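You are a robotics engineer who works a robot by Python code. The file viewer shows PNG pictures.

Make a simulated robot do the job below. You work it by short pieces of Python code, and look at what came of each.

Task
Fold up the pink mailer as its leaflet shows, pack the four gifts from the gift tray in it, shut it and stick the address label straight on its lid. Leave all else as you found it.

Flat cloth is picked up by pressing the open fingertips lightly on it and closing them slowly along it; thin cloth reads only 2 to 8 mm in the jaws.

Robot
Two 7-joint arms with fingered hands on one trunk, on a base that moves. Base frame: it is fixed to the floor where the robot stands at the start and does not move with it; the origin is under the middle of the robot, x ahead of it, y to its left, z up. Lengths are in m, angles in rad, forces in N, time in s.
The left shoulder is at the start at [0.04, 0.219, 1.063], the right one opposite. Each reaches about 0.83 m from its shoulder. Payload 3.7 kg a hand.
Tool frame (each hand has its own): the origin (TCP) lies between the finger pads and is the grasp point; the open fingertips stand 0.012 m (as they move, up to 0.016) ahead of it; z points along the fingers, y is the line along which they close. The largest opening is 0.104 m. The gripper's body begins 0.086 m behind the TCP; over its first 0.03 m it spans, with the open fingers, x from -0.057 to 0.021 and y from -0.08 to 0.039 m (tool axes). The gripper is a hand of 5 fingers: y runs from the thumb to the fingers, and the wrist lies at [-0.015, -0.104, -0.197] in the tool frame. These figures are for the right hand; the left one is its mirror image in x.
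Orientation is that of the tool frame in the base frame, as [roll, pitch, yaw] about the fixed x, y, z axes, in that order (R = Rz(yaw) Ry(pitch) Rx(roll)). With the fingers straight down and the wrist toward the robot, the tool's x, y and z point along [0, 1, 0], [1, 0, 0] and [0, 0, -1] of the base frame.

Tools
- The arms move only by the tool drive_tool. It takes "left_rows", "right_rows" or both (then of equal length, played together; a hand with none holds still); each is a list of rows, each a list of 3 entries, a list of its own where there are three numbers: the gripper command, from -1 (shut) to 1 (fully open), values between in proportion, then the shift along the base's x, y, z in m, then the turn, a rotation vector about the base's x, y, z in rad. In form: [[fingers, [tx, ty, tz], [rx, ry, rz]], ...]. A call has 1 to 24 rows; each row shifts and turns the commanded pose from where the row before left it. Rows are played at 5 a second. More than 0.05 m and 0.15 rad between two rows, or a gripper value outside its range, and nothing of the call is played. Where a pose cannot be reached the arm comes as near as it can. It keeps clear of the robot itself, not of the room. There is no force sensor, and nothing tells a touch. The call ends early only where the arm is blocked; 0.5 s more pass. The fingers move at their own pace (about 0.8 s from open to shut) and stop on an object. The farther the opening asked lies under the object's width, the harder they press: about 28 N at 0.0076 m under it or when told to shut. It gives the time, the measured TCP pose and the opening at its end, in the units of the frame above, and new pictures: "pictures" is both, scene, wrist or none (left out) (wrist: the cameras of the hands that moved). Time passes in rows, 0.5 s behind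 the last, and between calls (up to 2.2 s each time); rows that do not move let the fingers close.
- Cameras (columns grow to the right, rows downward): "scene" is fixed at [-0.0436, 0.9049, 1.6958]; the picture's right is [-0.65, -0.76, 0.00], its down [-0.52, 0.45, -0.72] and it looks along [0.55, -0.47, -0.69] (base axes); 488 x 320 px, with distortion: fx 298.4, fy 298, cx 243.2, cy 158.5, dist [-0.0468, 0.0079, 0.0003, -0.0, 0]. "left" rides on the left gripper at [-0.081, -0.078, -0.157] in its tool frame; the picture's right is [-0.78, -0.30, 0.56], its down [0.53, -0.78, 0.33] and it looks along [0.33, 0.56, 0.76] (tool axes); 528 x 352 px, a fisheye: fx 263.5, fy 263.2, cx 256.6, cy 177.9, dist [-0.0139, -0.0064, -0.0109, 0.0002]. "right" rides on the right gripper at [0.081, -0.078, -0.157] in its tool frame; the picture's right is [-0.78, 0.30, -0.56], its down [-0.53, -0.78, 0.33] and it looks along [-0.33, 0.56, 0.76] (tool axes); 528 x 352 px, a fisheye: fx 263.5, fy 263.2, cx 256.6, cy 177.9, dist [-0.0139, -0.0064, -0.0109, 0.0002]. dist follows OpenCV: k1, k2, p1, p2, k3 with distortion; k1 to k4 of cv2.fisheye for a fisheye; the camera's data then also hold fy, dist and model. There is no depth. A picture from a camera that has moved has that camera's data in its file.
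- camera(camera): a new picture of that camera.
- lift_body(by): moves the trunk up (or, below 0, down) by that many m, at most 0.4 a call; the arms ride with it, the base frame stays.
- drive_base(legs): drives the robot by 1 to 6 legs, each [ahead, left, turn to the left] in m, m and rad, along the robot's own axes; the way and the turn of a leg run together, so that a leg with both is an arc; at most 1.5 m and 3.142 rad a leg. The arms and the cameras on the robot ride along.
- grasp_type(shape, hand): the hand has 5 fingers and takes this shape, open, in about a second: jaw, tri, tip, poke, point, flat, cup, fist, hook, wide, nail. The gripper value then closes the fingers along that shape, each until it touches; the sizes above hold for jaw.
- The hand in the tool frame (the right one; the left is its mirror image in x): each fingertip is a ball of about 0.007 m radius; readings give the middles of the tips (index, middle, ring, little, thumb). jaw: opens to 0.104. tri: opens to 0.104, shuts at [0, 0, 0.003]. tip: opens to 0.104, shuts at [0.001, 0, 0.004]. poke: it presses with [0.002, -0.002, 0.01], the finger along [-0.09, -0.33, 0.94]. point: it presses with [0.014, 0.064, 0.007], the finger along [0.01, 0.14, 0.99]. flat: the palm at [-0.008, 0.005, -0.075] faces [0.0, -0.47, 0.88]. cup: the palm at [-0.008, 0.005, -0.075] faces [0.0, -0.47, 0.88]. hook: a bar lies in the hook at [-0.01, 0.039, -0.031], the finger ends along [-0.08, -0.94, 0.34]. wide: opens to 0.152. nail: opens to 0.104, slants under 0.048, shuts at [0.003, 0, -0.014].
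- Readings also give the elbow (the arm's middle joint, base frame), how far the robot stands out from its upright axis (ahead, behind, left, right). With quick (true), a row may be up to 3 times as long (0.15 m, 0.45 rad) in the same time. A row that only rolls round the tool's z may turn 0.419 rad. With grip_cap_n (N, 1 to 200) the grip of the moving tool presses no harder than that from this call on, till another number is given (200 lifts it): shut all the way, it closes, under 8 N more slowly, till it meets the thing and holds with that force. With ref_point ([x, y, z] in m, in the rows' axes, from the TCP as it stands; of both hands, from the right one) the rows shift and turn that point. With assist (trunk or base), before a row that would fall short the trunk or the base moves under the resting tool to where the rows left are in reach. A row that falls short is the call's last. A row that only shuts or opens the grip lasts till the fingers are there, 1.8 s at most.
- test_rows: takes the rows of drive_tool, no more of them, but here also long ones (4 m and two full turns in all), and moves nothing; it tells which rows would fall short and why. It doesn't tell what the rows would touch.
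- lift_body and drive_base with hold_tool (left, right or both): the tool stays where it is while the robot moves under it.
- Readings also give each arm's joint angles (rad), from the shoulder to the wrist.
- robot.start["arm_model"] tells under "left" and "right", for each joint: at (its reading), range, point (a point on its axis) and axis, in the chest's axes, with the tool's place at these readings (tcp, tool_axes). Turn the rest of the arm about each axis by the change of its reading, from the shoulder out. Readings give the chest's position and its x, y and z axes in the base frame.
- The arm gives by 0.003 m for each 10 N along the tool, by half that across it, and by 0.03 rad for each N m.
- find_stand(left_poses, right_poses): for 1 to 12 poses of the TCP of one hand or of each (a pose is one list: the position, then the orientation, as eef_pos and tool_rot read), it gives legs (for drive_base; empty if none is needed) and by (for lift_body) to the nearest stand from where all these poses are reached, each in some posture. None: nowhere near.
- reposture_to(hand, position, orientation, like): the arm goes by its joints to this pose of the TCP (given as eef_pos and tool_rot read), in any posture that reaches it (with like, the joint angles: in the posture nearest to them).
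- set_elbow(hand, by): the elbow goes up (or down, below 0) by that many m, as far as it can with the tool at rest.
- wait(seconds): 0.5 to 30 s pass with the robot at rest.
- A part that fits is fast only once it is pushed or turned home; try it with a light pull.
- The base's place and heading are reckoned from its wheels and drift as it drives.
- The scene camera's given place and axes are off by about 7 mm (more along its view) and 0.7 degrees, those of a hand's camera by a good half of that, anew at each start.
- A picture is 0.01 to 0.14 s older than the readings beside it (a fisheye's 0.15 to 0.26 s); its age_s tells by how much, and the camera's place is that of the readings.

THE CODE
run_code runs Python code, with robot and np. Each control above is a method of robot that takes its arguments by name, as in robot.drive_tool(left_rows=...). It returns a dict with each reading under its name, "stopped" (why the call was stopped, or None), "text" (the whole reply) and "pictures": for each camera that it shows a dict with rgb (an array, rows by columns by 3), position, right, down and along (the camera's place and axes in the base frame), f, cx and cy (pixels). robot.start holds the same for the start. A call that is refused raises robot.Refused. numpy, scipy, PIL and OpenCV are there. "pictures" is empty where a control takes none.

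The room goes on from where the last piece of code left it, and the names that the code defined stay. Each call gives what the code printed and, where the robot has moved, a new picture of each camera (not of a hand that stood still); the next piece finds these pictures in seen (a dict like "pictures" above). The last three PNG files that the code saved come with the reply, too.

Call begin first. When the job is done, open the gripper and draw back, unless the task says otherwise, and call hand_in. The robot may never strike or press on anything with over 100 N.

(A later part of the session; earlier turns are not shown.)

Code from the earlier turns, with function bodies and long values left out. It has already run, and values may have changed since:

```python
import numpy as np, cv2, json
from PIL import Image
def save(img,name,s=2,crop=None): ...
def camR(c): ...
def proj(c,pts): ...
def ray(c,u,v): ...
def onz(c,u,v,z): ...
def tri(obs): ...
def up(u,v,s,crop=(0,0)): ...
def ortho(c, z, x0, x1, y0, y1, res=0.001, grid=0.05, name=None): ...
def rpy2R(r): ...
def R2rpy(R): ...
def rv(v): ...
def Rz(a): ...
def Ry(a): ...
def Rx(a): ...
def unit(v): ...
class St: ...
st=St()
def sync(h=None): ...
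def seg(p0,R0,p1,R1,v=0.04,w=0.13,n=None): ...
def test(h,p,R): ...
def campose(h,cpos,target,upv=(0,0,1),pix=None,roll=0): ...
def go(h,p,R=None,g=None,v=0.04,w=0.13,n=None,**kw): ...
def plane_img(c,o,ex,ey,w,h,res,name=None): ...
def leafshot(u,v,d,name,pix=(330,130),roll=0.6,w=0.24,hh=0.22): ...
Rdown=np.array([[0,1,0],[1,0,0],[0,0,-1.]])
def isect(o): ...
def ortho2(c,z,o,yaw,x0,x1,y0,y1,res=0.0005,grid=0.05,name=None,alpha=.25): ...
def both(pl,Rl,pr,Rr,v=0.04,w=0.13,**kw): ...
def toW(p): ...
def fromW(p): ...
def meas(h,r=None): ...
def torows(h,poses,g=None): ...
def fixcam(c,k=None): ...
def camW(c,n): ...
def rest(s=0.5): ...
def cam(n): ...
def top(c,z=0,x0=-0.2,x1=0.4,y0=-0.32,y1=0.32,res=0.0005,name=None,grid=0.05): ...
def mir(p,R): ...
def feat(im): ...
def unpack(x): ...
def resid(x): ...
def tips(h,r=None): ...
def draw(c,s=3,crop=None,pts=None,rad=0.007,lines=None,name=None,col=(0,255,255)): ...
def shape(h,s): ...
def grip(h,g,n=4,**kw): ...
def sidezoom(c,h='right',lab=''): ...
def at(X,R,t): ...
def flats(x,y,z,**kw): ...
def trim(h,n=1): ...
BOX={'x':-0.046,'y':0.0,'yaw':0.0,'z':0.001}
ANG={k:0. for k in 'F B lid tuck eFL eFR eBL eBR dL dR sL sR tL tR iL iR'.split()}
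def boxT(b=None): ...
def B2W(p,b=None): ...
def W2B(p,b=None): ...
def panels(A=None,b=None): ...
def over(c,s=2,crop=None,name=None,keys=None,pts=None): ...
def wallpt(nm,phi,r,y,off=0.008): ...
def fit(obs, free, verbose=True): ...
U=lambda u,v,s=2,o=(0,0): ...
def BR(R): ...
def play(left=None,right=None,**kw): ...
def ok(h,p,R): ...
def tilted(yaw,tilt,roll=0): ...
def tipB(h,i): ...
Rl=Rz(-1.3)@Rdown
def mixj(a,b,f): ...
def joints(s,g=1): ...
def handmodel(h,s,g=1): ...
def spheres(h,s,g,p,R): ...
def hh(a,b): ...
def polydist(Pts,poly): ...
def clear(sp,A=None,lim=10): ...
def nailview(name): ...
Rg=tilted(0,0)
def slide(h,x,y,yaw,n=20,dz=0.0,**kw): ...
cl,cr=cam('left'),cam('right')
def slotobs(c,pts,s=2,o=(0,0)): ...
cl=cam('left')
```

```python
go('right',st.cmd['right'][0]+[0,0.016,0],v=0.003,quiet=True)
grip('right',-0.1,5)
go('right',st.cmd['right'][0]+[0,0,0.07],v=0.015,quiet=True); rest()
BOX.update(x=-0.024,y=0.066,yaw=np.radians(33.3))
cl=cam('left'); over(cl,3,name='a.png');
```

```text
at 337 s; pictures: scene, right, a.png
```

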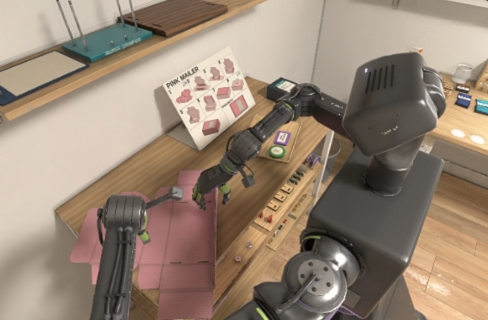

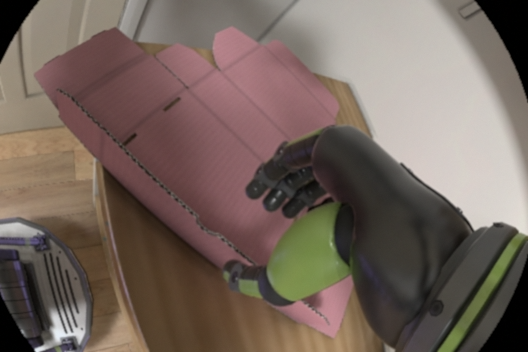

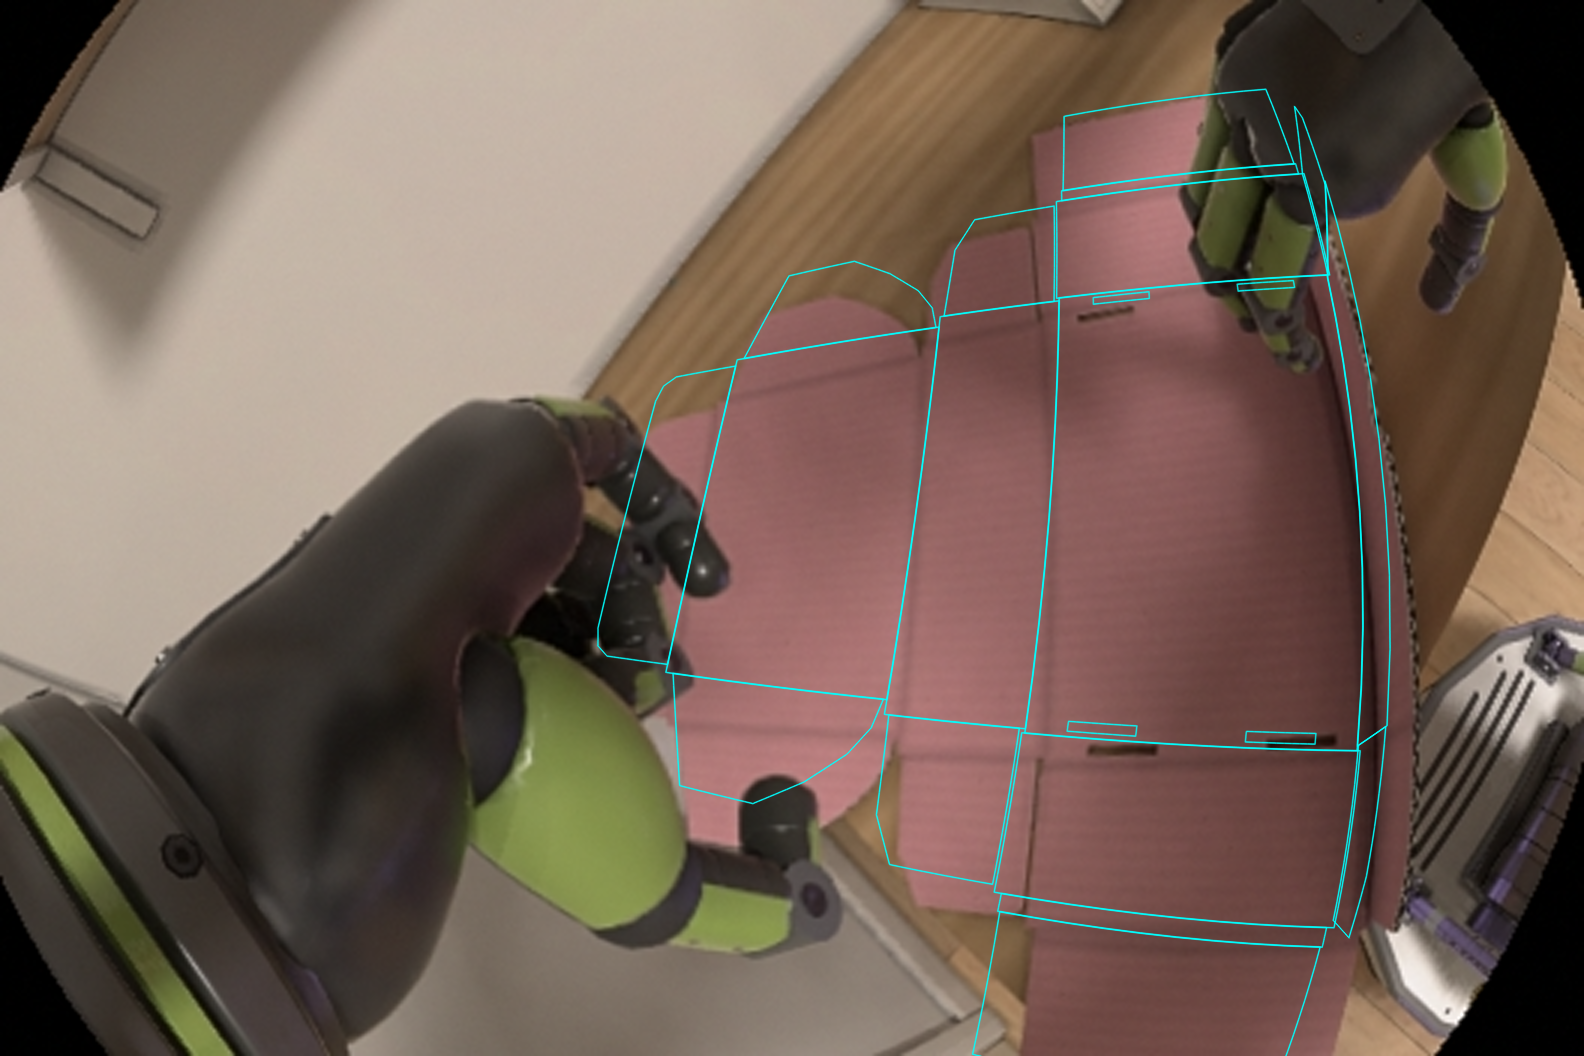

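```python
fit(slotobs(cl,[(1088,750,57,1),(1157,750,25,1),(1267,743,-25,1),(1336,740,-57,1),(1078,319,57,-1),(1134,309,25,-1)],3),['x','y','yaw'])
RHo=tilted(0,-0.07); TF=np.array([-0.003,0.059,0.004])
for xh in (-0.02,-0.028,-0.035):
    print(xh,clear(spheres('right','jaw',1,at(B2W([xh,0.01,0.008]),RHo,TF),RHo)))
TNl=np.array([0.001,-0.0307,-0.015])
def lidpose(B,lid,d,u=0.05,v=0.095,roll=None,yawb=-1.3,tilt=0.6):
    B_,l_,d_=np.radians([B,lid,d])
    dd=np.array([np.cos(B_),0,np.sin(B_)]); o=np.array([0.077,0,0])+dd*0.0735
    a=B_+l_; dd=np.array([np.cos(a),0,np.sin(a)]); n=np.array([-np.sin(a),0,np.cos(a)])
    e=np.array([0,1,0])*np.cos(d_)+n*np.sin(d_); nn=n*np.cos(d_)-np.array([0,1,0])*np.sin(d_)
    X=o+dd*v+[0,0.108,0]+e*u-nn*0.009
    roll=a*0.8 if roll is None else roll
    R=Rz(BOX['yaw'])@Ry(-roll)@Rz(yawb)@Ry(-tilt)@Rdown
    return at(B2W(X),R,TNl),R,B2W(X)
for B in (0,20,40,60,80,100,125):
    f=min(1,B/35); p,R,X=lidpose(B,15*f,20*f)
    A=dict(ANG,B=B,lid=15*f,dL=20*f)
    print(B,X,'wrist',p+R@[0.015,-0.104,-0.197],clear(spheres('left','nail',-0.1,p,R),A),ok('left',p,R),'| right',clear(spheres('right','jaw',1,at(B2W([-0.028,0.01,0.008]),RHo,TF),RHo),A))
```

```text
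{'x': -28.1, 'y': 70.5, 'yaw': 38.2} res [-0.4  0.1 -0.1 -0.2  0.2  0.6  0.5 -0.  -0.1 -0.4 -0.1 -0.3]
-0.02 {'base': (0.0, 'm3'), 'table': (2.0, 'm3')}
-0.028 {'base': (0.0, 'm3'), 'table': (2.0, 'm3')}
-0.035 {'base': (0.0, 'm3'), 'table': (2.0, 'm3')}
0 [ 0.067   0.3466 -0.008 ] wrist [-0.0564  0.4544  0.1008] {'dL': (0.8, 't3')} True | right {'base': (0.0, 'm3'), 'table': (2.0, 'm3')}
20 [0.0535 0.337  0.0725] wrist [-0.1012  0.4201  0.1611] {'dL': (0.6, 't3')} True | right {'base': (0.0, 'm3'), 'table': (2.0, 'm3')}
40 [0.016  0.3065 0.131 ] wrist [-0.1601  0.3728  0.1883] {'dL': (0.5, 't3')} True | right {'base': (0.0, 'm3'), 'table': (2.0, 'm3')}
60 [-0.0238  0.2751  0.1587] wrist [-0.2094  0.334   0.1869] {'dL': (0.5, 't3')} True | right {'base': (0.0, 'm3'), 'table': (2.0, 'm3')}
80 [-0.0687  0.2398  0.1673] wrist [-0.257   0.2964  0.1643] {'dL': (0.4, 't3')} True | right {'base': (0.0, 'm3'), 'table': (2.0, 'm3')}
left left hand would fall short: row 1 (row 1: joint 4 at its end (1 is at the shoulder); short by 0.059 m and 1.239 rad; another posture of the arm reaches the last pose; with assist the robot looks for a place from which the rows are in reach)
100 [-0.1131  0.2047  0.1558] wrist [-0.2974  0.2646  0.1219] {'dL': (0.4, 't3')} False | right {'base': (0.0, 'm3'), 'table': (2.0, 'm3')}
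left left hand would fall short: row 1 (row 1: joint 4 at its end (1 is at the shoulder); short by 0.121 m and 1.658 rad; another posture of the arm reaches the last pose; with assist the robot looks for a place from which the rows are in reach)
125 [-0.16    0.1678  0.1157] wrist [-0.3301  0.2388  0.0469] {'dL': (0.3, 't3'), 'iL': (7.4, 'camera')} False | right {'base': (0.0, 'm3'), 'tuck': (-18.4, 'wrist'), 'table': (2.0, 'm3')}
at 337 s; pictures: scene
```

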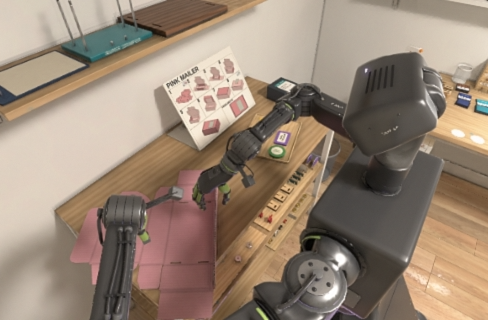

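```python
grip('right',1,5)
go('right',at(B2W([-0.022,0.01,0.095]),RHo,TF),RHo,v=0.02,quiet=True); print(trim('right'))
go('right',at(B2W([-0.022,0.01,0.02]),RHo,TF),RHo,v=0.012,quiet=True)
go('right',at(B2W([-0.022,0.01,0.0035]),RHo,TF),RHo,v=0.003); print(tips('right')[:,2]*1000)
p,R,X=lidpose(0,0,0); out=B2W([0,1,0])-B2W([0,0,0])
go('left',p+out*0.04+[0,0,0.1],R,v=0.03); print(toW(st.last['left_elbow']))
go('left',p+out*0.04+[0,0,0.03],R,v=0.02,quiet=True); print(trim('left'))
cl=cam('left'); over(cl,2,name='a.png',pts=[X]);
```

```text
[ 0.1 -0.2 -0.4]
right at [-0.0988  0.0312  0.0171] err [0.5628 0.2924 4.4832] rot err 0.025 open 0.1005
[12.6024  9.9386 14.3512 35.0304 18.9758]
left at [0.0667 0.3583 0.0982] err [-2.1574  1.0938  1.2455] rot err 0.005 open 0.047
[-0.3674  0.4794  0.2801]
[-0.2  0.7  1.1]
at 350 s; pictures: scene, right, left, a.png
```

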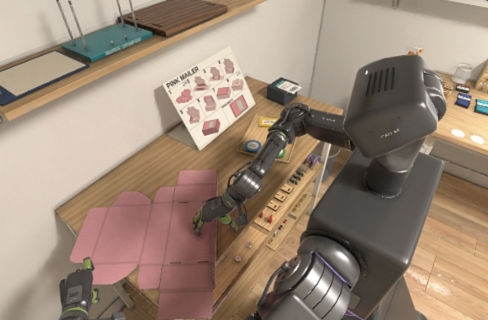

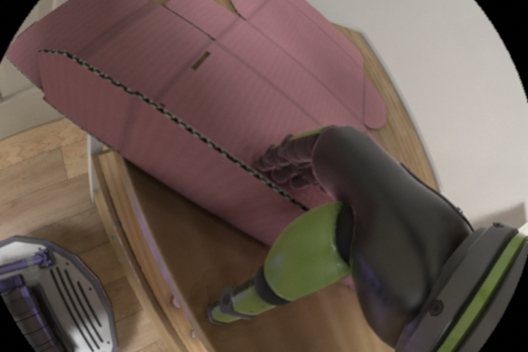

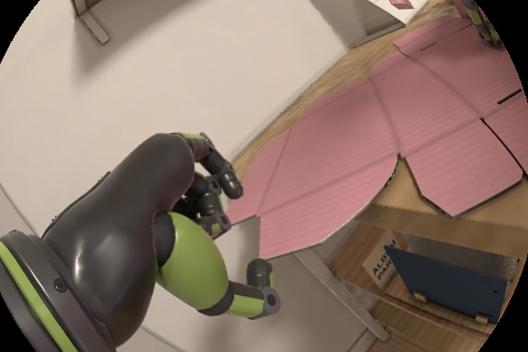

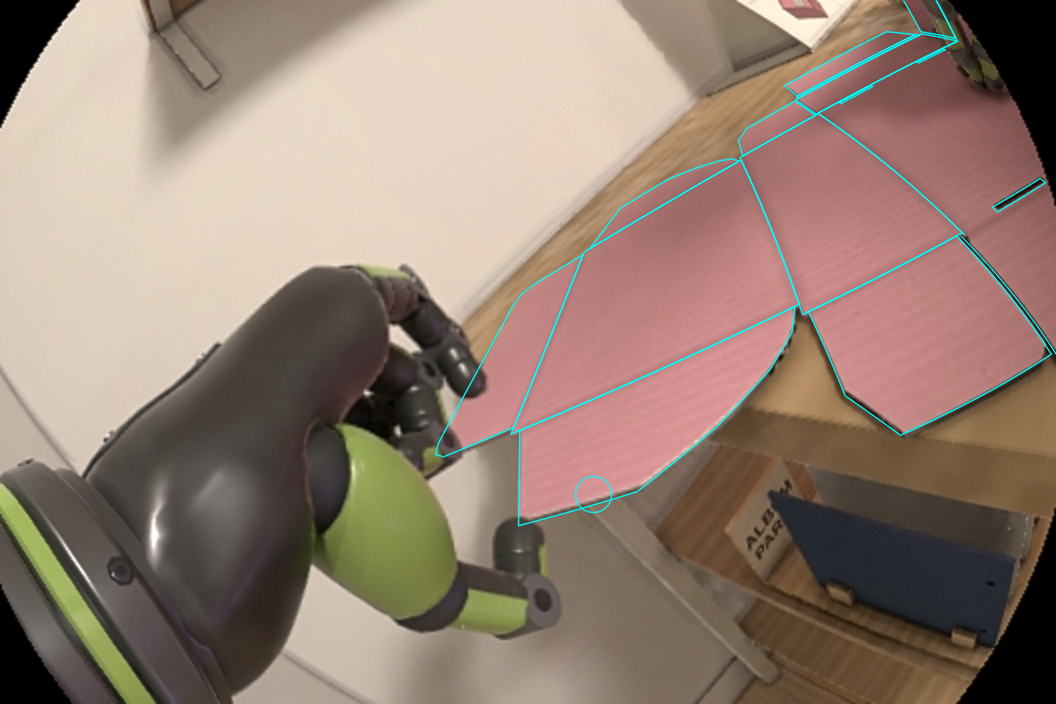

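```python
go('left',p+out*0.04+[0,0,-0.005],R,v=0.01,quiet=True); go('left',p+[0,0,-0.005],R,v=0.008,quiet=True)
def lidpath(Bs,lid=15,d=20,**kw): return [lidpose(B,lid*min(1,B/35),d*min(1,B/35),**kw)[:2] for B in Bs]
play(left=lidpath(np.arange(0,36,1.75))); rest()
ANG.update(B=35,lid=15,dL=20)
cl,cr,cs=cam('left'),cam('right'),cam('scene')
Image.fromarray(np.vstack([over(cl,2),over(cr,2)])).save('a.png'); over(cs,5,(40,130,280,320),name='b.png');
```

```text
left at [0.0485 0.2919 0.1304] err [ 1.1947  2.5271 -0.0772] rot err 0.003 open 0.0479
at 358 s; pictures: scene, left, a.png, b.png
```

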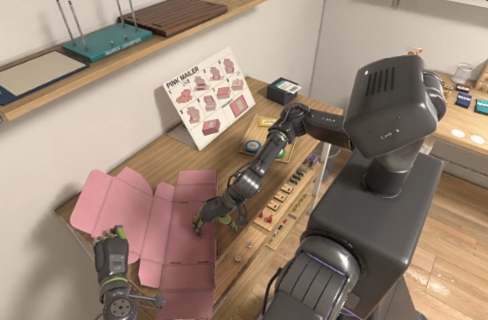

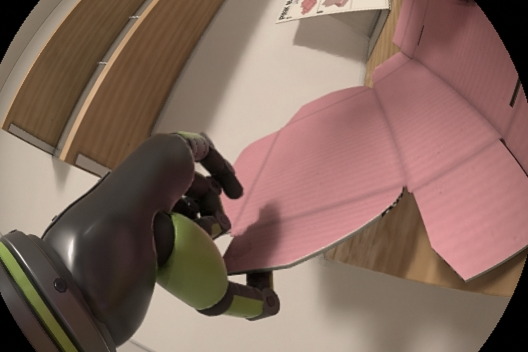

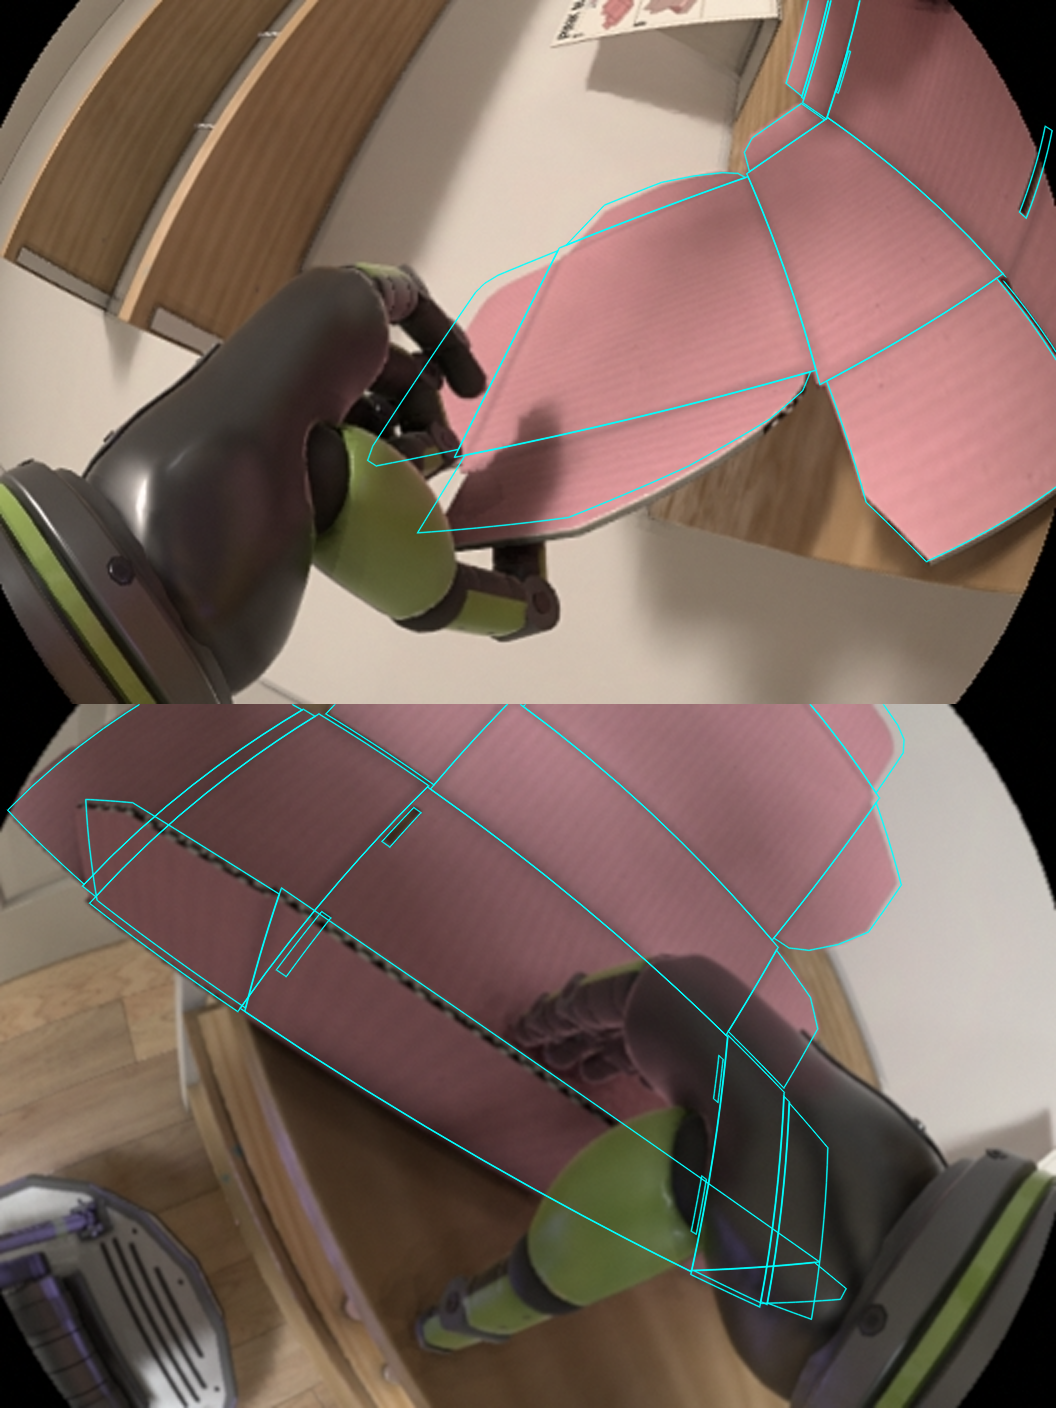

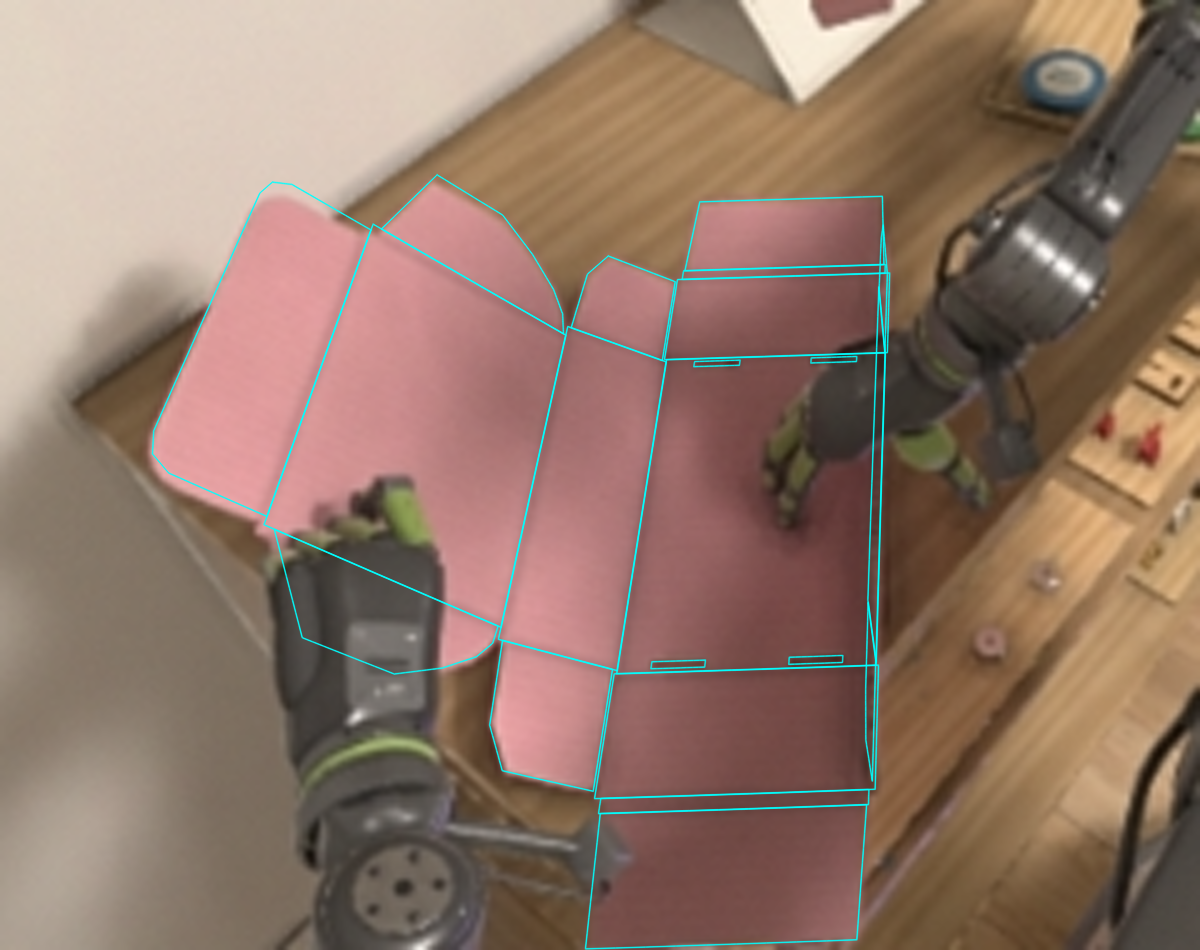

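```python
def testpath(h,path):
    out=[]
    idx=np.unique(np.linspace(0,len(path)-1,min(24,len(path))).round().astype(int))
    r=robot.test_rows(**{h+'_rows':torows(h,[path[i] for i in idx])}); return r['text'].split('\n')[0][:260]
def lp(Bs,r1,y1,t1,B1=125):
    P_=[]
    for B in Bs:
        f=(B-35)/(B1-35); P_.append(lidpose(B,14,19,roll=np.radians(40+(r1-40)*f),yawb=-1.3+(y1+1.3)*f,tilt=0.6+(t1-0.6)*f)[:2])
    return P_
Bs=np.arange(37.5,126,2.5)
for r1,y1,t1 in [(100,-1.3,0.6),(90,-1.6,0.6),(90,-1.9,0.6),(100,-1.7,0.3),(80,-1.7,0.3),(100,-2.0,0.4)]:
    P_=lp(Bs,r1,y1,t1); p,R=P_[-1]
    print(r1,y1,t1,testpath('left',P_),'wrist',p+R@[0.015,-0.104,-0.197],clear(spheres('left','nail',-0.1,p,R),dict(ANG,B=125,lid=14,dL=19)))
for B in (100,105,110,115): print(B,clear(spheres('right','jaw',1,*meas('right')),dict(ANG,B=B,lid=18),lim=40))
```

```text
100 -1.3 0.6 left hand would fall short: row 22, 23, 24 (row 22: the arm would meet the robot's body; short by 0.014 m and 0.052 rad; another posture of the arm reaches the last pose; with assist the robot looks for a place from which the rows are in reach) wrist [-0.3387  0.2322  0.069 ] {'dL': (0.2, 't3')}
90 -1.6 0.6 every row is in reach wrist [-0.3452  0.2293  0.1364] {'dL': (-0.5, 'r2')}
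90 -1.9 0.6 left hand would fall short: row 18, 19, 20, 21, 22, 23, 24 (row 18: joint 4 at its end (1 is at the shoulder); short by 0.014 m and 0.052 rad; the last pose is in reach with the trunk moved by -0.4 m; with assist the robot looks for a place from which the rows wrist [-0.3372  0.2193  0.1837] {'dL': (-2.9, 'r2')}
100 -1.7 0.3 left hand would fall short: row 16, 17, 18, 20 (row 16: joint 4 at its end (1 is at the shoulder); short by 0.011 m and 0.052 rad; another posture of the arm reaches the last pose; with assist the robot looks for a place from which the rows are in reach) wrist [-0.3556  0.1679  0.1206] {'dL': (-0.5, 'r2')}
80 -1.7 0.3 left hand would fall short: row 15, 16, 17, 18, 19, 20, 21, 22, 23, 24 (row 15: joint 4 at its end (1 is at the shoulder); short by 0.004 m and 0.017 rad; the last pose is in reach with the trunk moved by -0.4 m; with assist the robot looks for a place from wh wrist [-0.3475  0.1743  0.1735] {'lid': (-1.1, 'l1'), 'dL': (-9.0, 'r2'), 'tuck': (3.5, 'l1')}
100 -2.0 0.4 left hand would fall short: row 16, 17, 18, 19, 20, 21, 22, 23, 24 (row 16: joint 4 at its end (1 is at the shoulder); short by 0.015 m and 0.07 rad; the last pose is in reach with the trunk moved by -0.4 m; with assist the robot looks for a place from which t wrist [-0.3504  0.1707  0.1628] {'F': (-5.4, 'i2'), 'dL': (0.4, 't3')}
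100 {'base': (1.3, 'm3'), 'F': (21.0, 'palm'), 'table': (3.3, 'm3')}
105 {'base': (1.3, 'm3'), 'F': (21.0, 'palm'), 'table': (3.3, 'm3')}
110 {'base': (1.3, 'm3'), 'F': (21.0, 'palm'), 'table': (3.3, 'm3')}
115 {'base': (1.3, 'm3'), 'F': (21.0, 'palm'), 'lid': (31.1, 'palm'), 'tuck': (19.6, 'wrist'), 'table': (3.3, 'm3')}
at 358 s; pictures: scene
```

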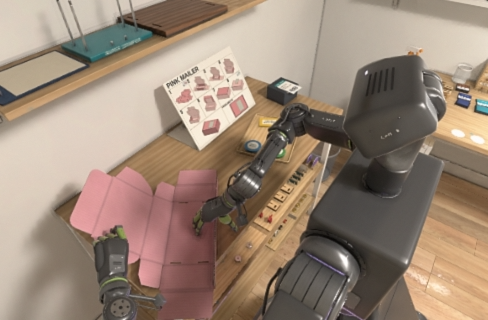

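```python
play(left=lp(np.arange(37.5,111,2.5),90,-1.6,0.6)); rest()
ANG.update(B=110,lid=14,dL=19)
cl,cr,cs=cam('left'),cam('right'),cam('scene')
Image.fromarray(np.vstack([over(cl,2),over(cr,2)])).save('a.png'); over(cs,5,(80,110,300,320),name='b.png');
```

```text
left at [-0.1154  0.1632  0.1446] err [-0.4659  2.7883 -0.3062] rot err 0.002 open 0.0465
at 365 s; pictures: scene, left, a.png, b.png
```

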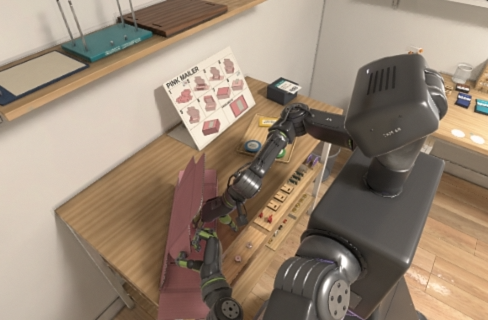

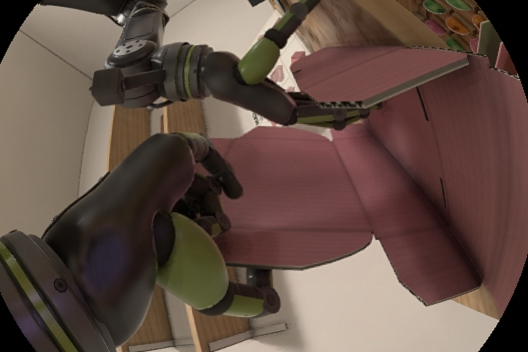

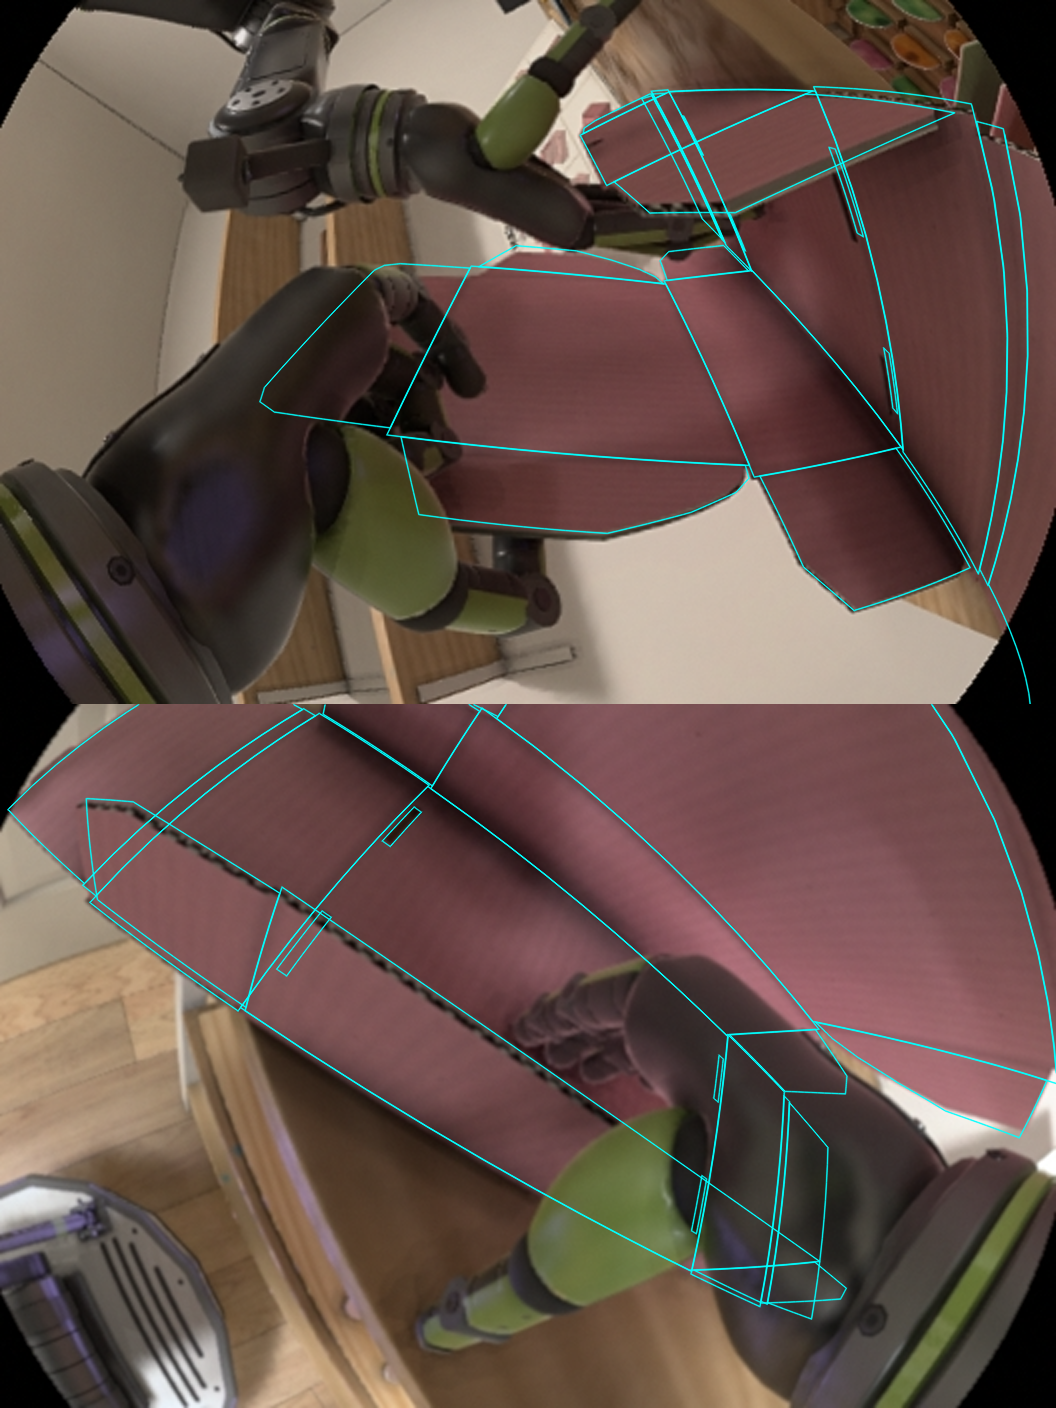

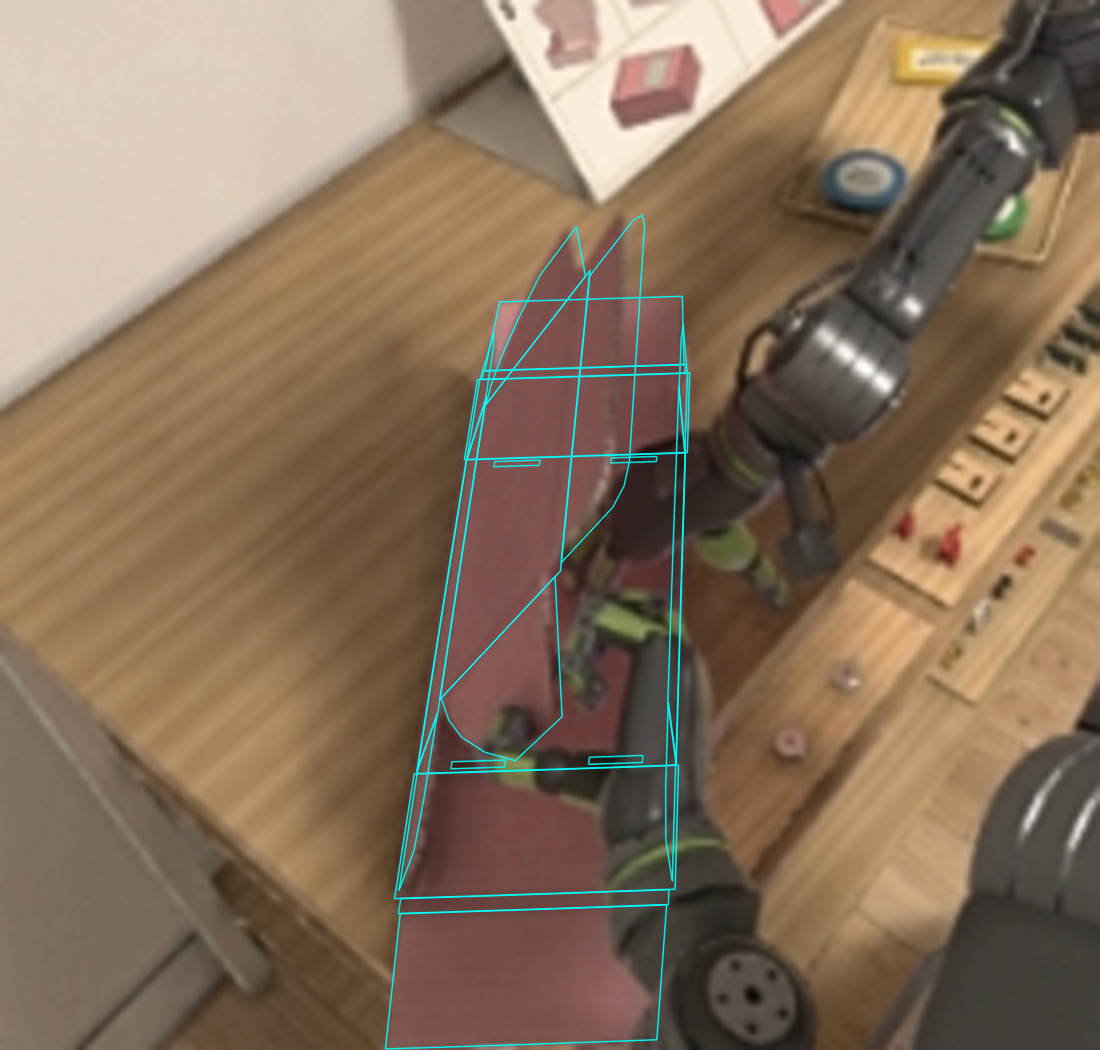

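```python
def lp2(B,lid=11):
    f=(B-35)/90; return lidpose(B,lid,19,roll=np.radians(40+50*f),yawb=-1.3-0.3*f,tilt=0.6)[:2]
print(clear(spheres('right','jaw',1,*meas('right')),dict(ANG,B=124,lid=11),lim=40), hh(spheres('right','jaw',1,*meas('right')),spheres('left','nail',-0.1,*lp2(124))))
play(left=[lp2(B) for B in np.arange(114,124.1,2)]); rest(2)
ANG.update(B=124,lid=11); cl=cam('left'); a=over(cl,2)
play(left=[lp2(B,11*(B-80)/44) for B in np.arange(121,79,-3)]); rest()
ANG.update(B=86,lid=0,dL=0); cl=cam('left'); b=over(cl,2)
Image.fromarray(np.vstack([a,b])).save('a.png')
```

```text
{'base': (1.1, 'm3'), 'F': (20.8, 'palm'), 'lid': (17.4, 'palm'), 'tuck': (0.7, 'wrist'), 'table': (3.1, 'm3')} (np.float64(26.9), 'camera', 'palm')
left at [-0.1382  0.1447  0.122 ] err [-0.3196  2.299   0.21  ] rot err 0.004 open 0.0477
left at [-0.035   0.226   0.1747] err [0.5192 2.8758 1.0958] rot err 0.007 open 0.0473
at 372 s; pictures: scene, left, a.png
```

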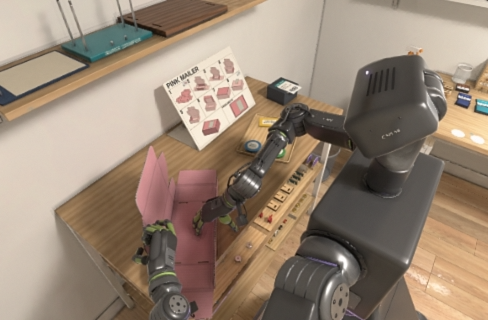

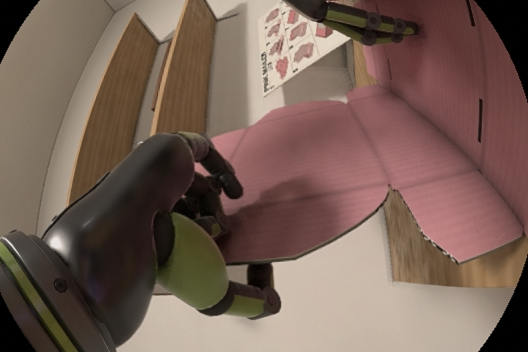

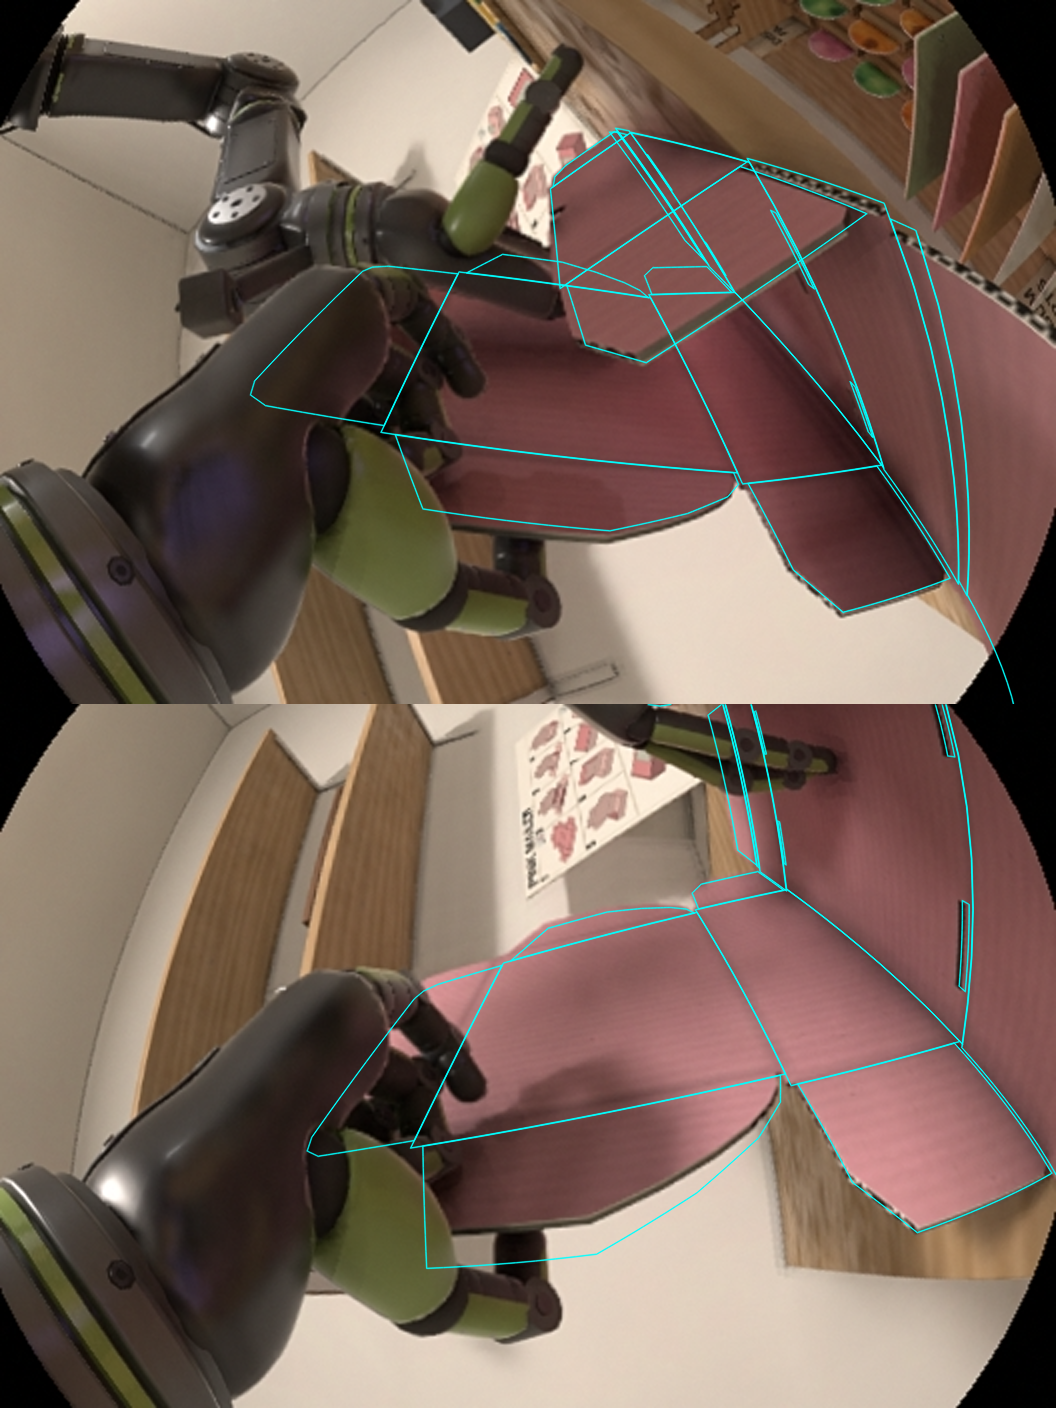

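```python
go('left',st.cmd['left'][0]+out*0.07+Rz(BOX['yaw'])@[0.004,0,0],v=0.012,quiet=True); rest(2)
ANG.update(B=87,lid=1,dL=8)
cl,cr,cs=cam('left'),cam('right'),cam('scene')
over(cl,2,name='a.png'); over(cs,4,(80,110,300,320),name='b.png');
```

```text
at 376 s; pictures: scene, left, a.png, b.png
```

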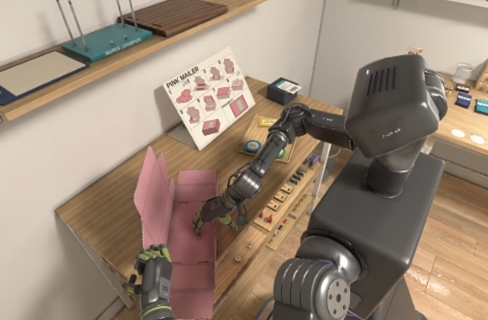

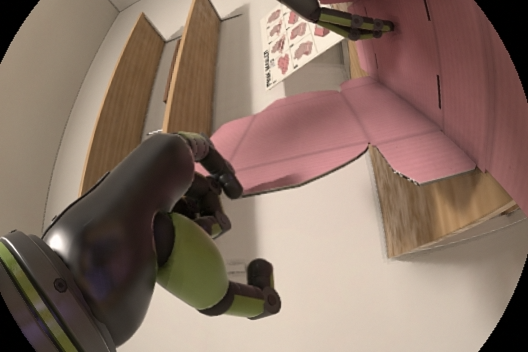

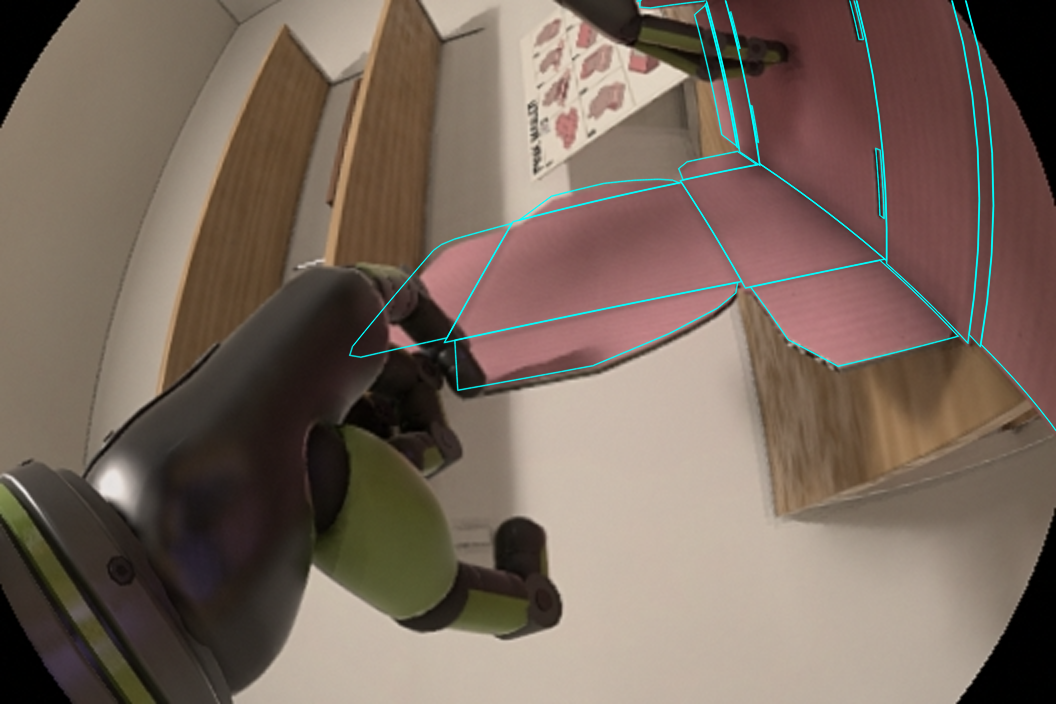

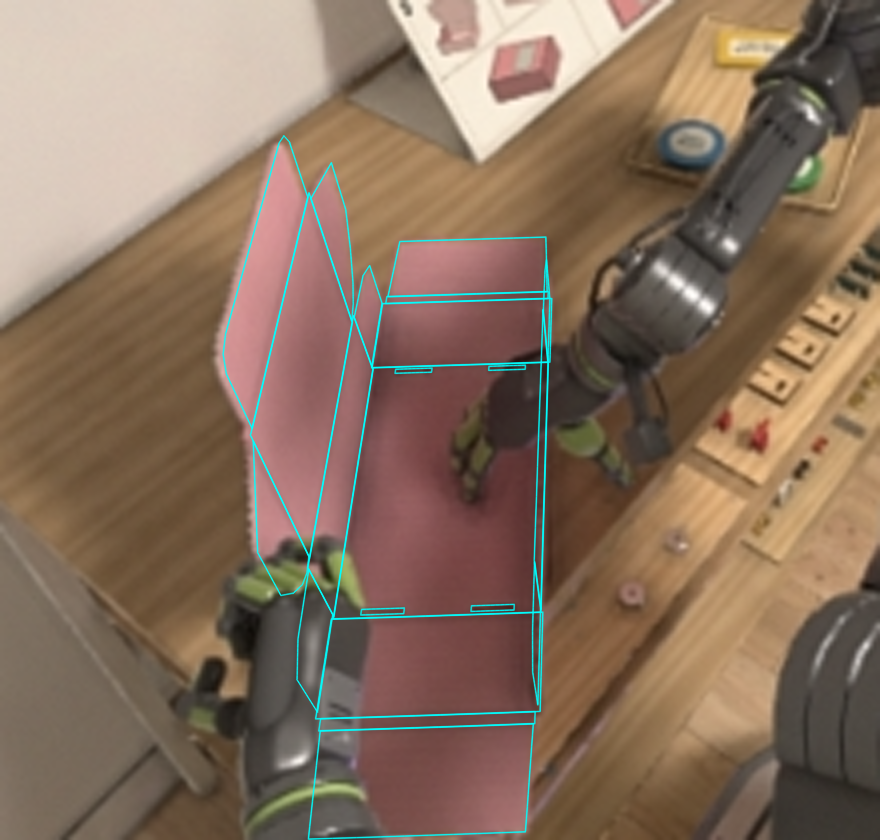

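```python
ANG.update(B=87,F=87,lid=0.5,dL=5)
go('left',st.cmd['left'][0]+out*0.04,v=0.02,quiet=True)
TPs={'left':np.array([-0.0144,0.0586,0.002]),'right':np.array([0.0144,0.0586,0.002])}
def earpose(h,nm,e,yaw,tilt=0.25,r=0.057,z=0.052,off=0.009):
    s=-1 if nm=='F' else 1; t=1 if h=='left' else -1; a=np.radians(ANG[nm]); e=np.radians(e)
    d=np.array([s*np.cos(a),0,np.sin(a)]); n=np.array([-s*np.sin(a),0,np.cos(a)]); Y=np.array([0,t,0.])
    ee=Y*np.cos(e)+n*np.sin(e); nn=n*np.cos(e)-Y*np.sin(e)
    X=B2W(np.array([s*0.077,t*0.116,0])+d*z+ee*r-nn*off); R=tilted(-t*np.radians(yaw),tilt)
    return at(X,R,TPs[h]),R
def earpath(h,nm,es,**kw):
    f=(lambda e:np.interp(e,[0,125],[45,100])) if nm=='F' else (lambda e:np.interp(e,[0,60,125],[110,95,62]))
    return [earpose(h,nm,e,f(e),**kw) for e in es]
spR=spheres('right','jaw',1,*meas('right'))
for nm in 'FB':
    for e in (-15,0,30,60,90,122):
        p,R=earpath('left',nm,[e])[0]; A=dict(ANG); A['e'+nm+'L']=max(e,0)
        if nm=='B': A['eFL']=88
        sp=spheres('left','point',1,p,R); print(nm,e,clear(sp,A),hh(sp,spR)[0],(p+R@[0.015,-0.104,-0.197]).round(2))
    print(testpath('left',earpath('left',nm,np.arange(-15,123,10))))
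```

```text
F -15 {} 91.4 [-0.42  0.19  0.2 ]
F 0 {'eFL': (0.4, 'i3')} 98.0 [-0.41  0.21  0.21]
F 30 {'eFL': (0.7, 'i3')} 114.7 [-0.36  0.27  0.21]
F 60 {'eFL': (1.0, 'i3')} 115.7 [-0.31  0.31  0.21]
F 90 {'eFL': (1.2, 'i3')} 89.0 [-0.24  0.32  0.21]
F 122 {'eFL': (1.2, 'i3')} 57.2 [-0.18  0.32  0.21]
left hand would fall short: row 1, 2, 3, 4, 5, 6, 7, 8, 9 (row 1: joint 4 at its end (1 is at the shoulder); short by 0.188 m and 1.047 rad; another posture of the arm reaches the last pose; with assist the robot looks for a place from which the rows are in re
B -15 {} 182.8 [-0.09  0.47  0.2 ]
B 0 {'eBL': (1.2, 'i3')} 177.3 [-0.1   0.47  0.21]
B 30 {'eBL': (1.3, 'i3')} 158.8 [-0.15  0.44  0.21]
B 60 {'eBL': (1.2, 'i3')} 132.1 [-0.18  0.4   0.21]
B 90 {'eBL': (1.2, 'i3'), 'dL': (6.4, 'palm')} 102.6 [-0.22  0.34  0.21]
B 122 {'eBL': (1.0, 'i3'), 'dL': (8.1, 'palm')} 78.3 [-0.24  0.28  0.21]
every row is in reach
at 378 s; pictures: scene, left
```

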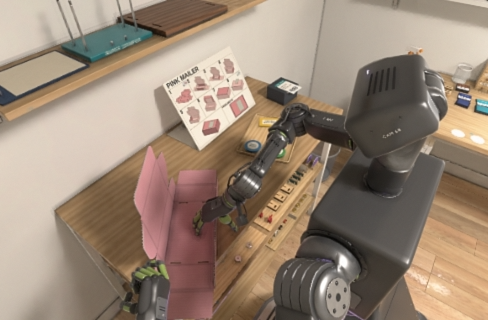

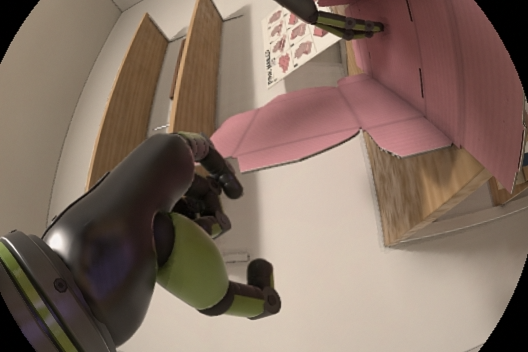

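```python
p,R=earpath('left','B',[-12])[0]
go('left',p+out*0.05+[0,0,0.05],R,v=0.025,w=0.1); print(toW(st.last['left_elbow']))
shape('left','point'); go('left',p+out*0.04,R,v=0.02,quiet=True); print(trim('left')); go('left',p,R,v=0.012,quiet=True)
play(left=earpath('left','B',np.arange(-6,123.1,4.3))); rest(1)
ANG['eBL']=123; cl=cam('left'); a=over(cl,2); print(tipB('left',0))
play(left=earpath('left','B',np.arange(118,59,-6))); rest(1)
ANG['eBL']=88; cl=cam('left'); b=over(cl,2)
Image.fromarray(np.vstack([a,b])).save('a.png')
```

```text
left at [-0.0889  0.3666  0.0885] err [ 0.7018  2.3813 -0.7877] rot err 0.005 open 0.0473
[-0.3941  0.4926  0.3655]
[-0.4 -1.1 -0.8]
!! left off by [-15.4  15.1   1.5] [-1.141, 1.836, 0.546, 1.478, 2.876, -0.934, -1.873] 
left at [-0.1251  0.2119  0.044 ] err [-15.1245  14.8881   0.8729] rot err 0.006 open 0.0961
!! left off by [-15.1  14.9   0.9] [-0.447, 1.059, 0.093, 2.403, 0.709, -0.798, 0.342] 
[ 26.5 109.8  58.7]
left at [-0.1322  0.278   0.0428] err [-16.1217  15.1999  -0.0434] rot err 0.003 open 0.096
!! left off by [-16.1  15.2  -0. ] [-0.66, 1.274, 0.368, 2.021, 1.939, -0.745, -0.99]
at 398 s; pictures: scene, left, a.png
```

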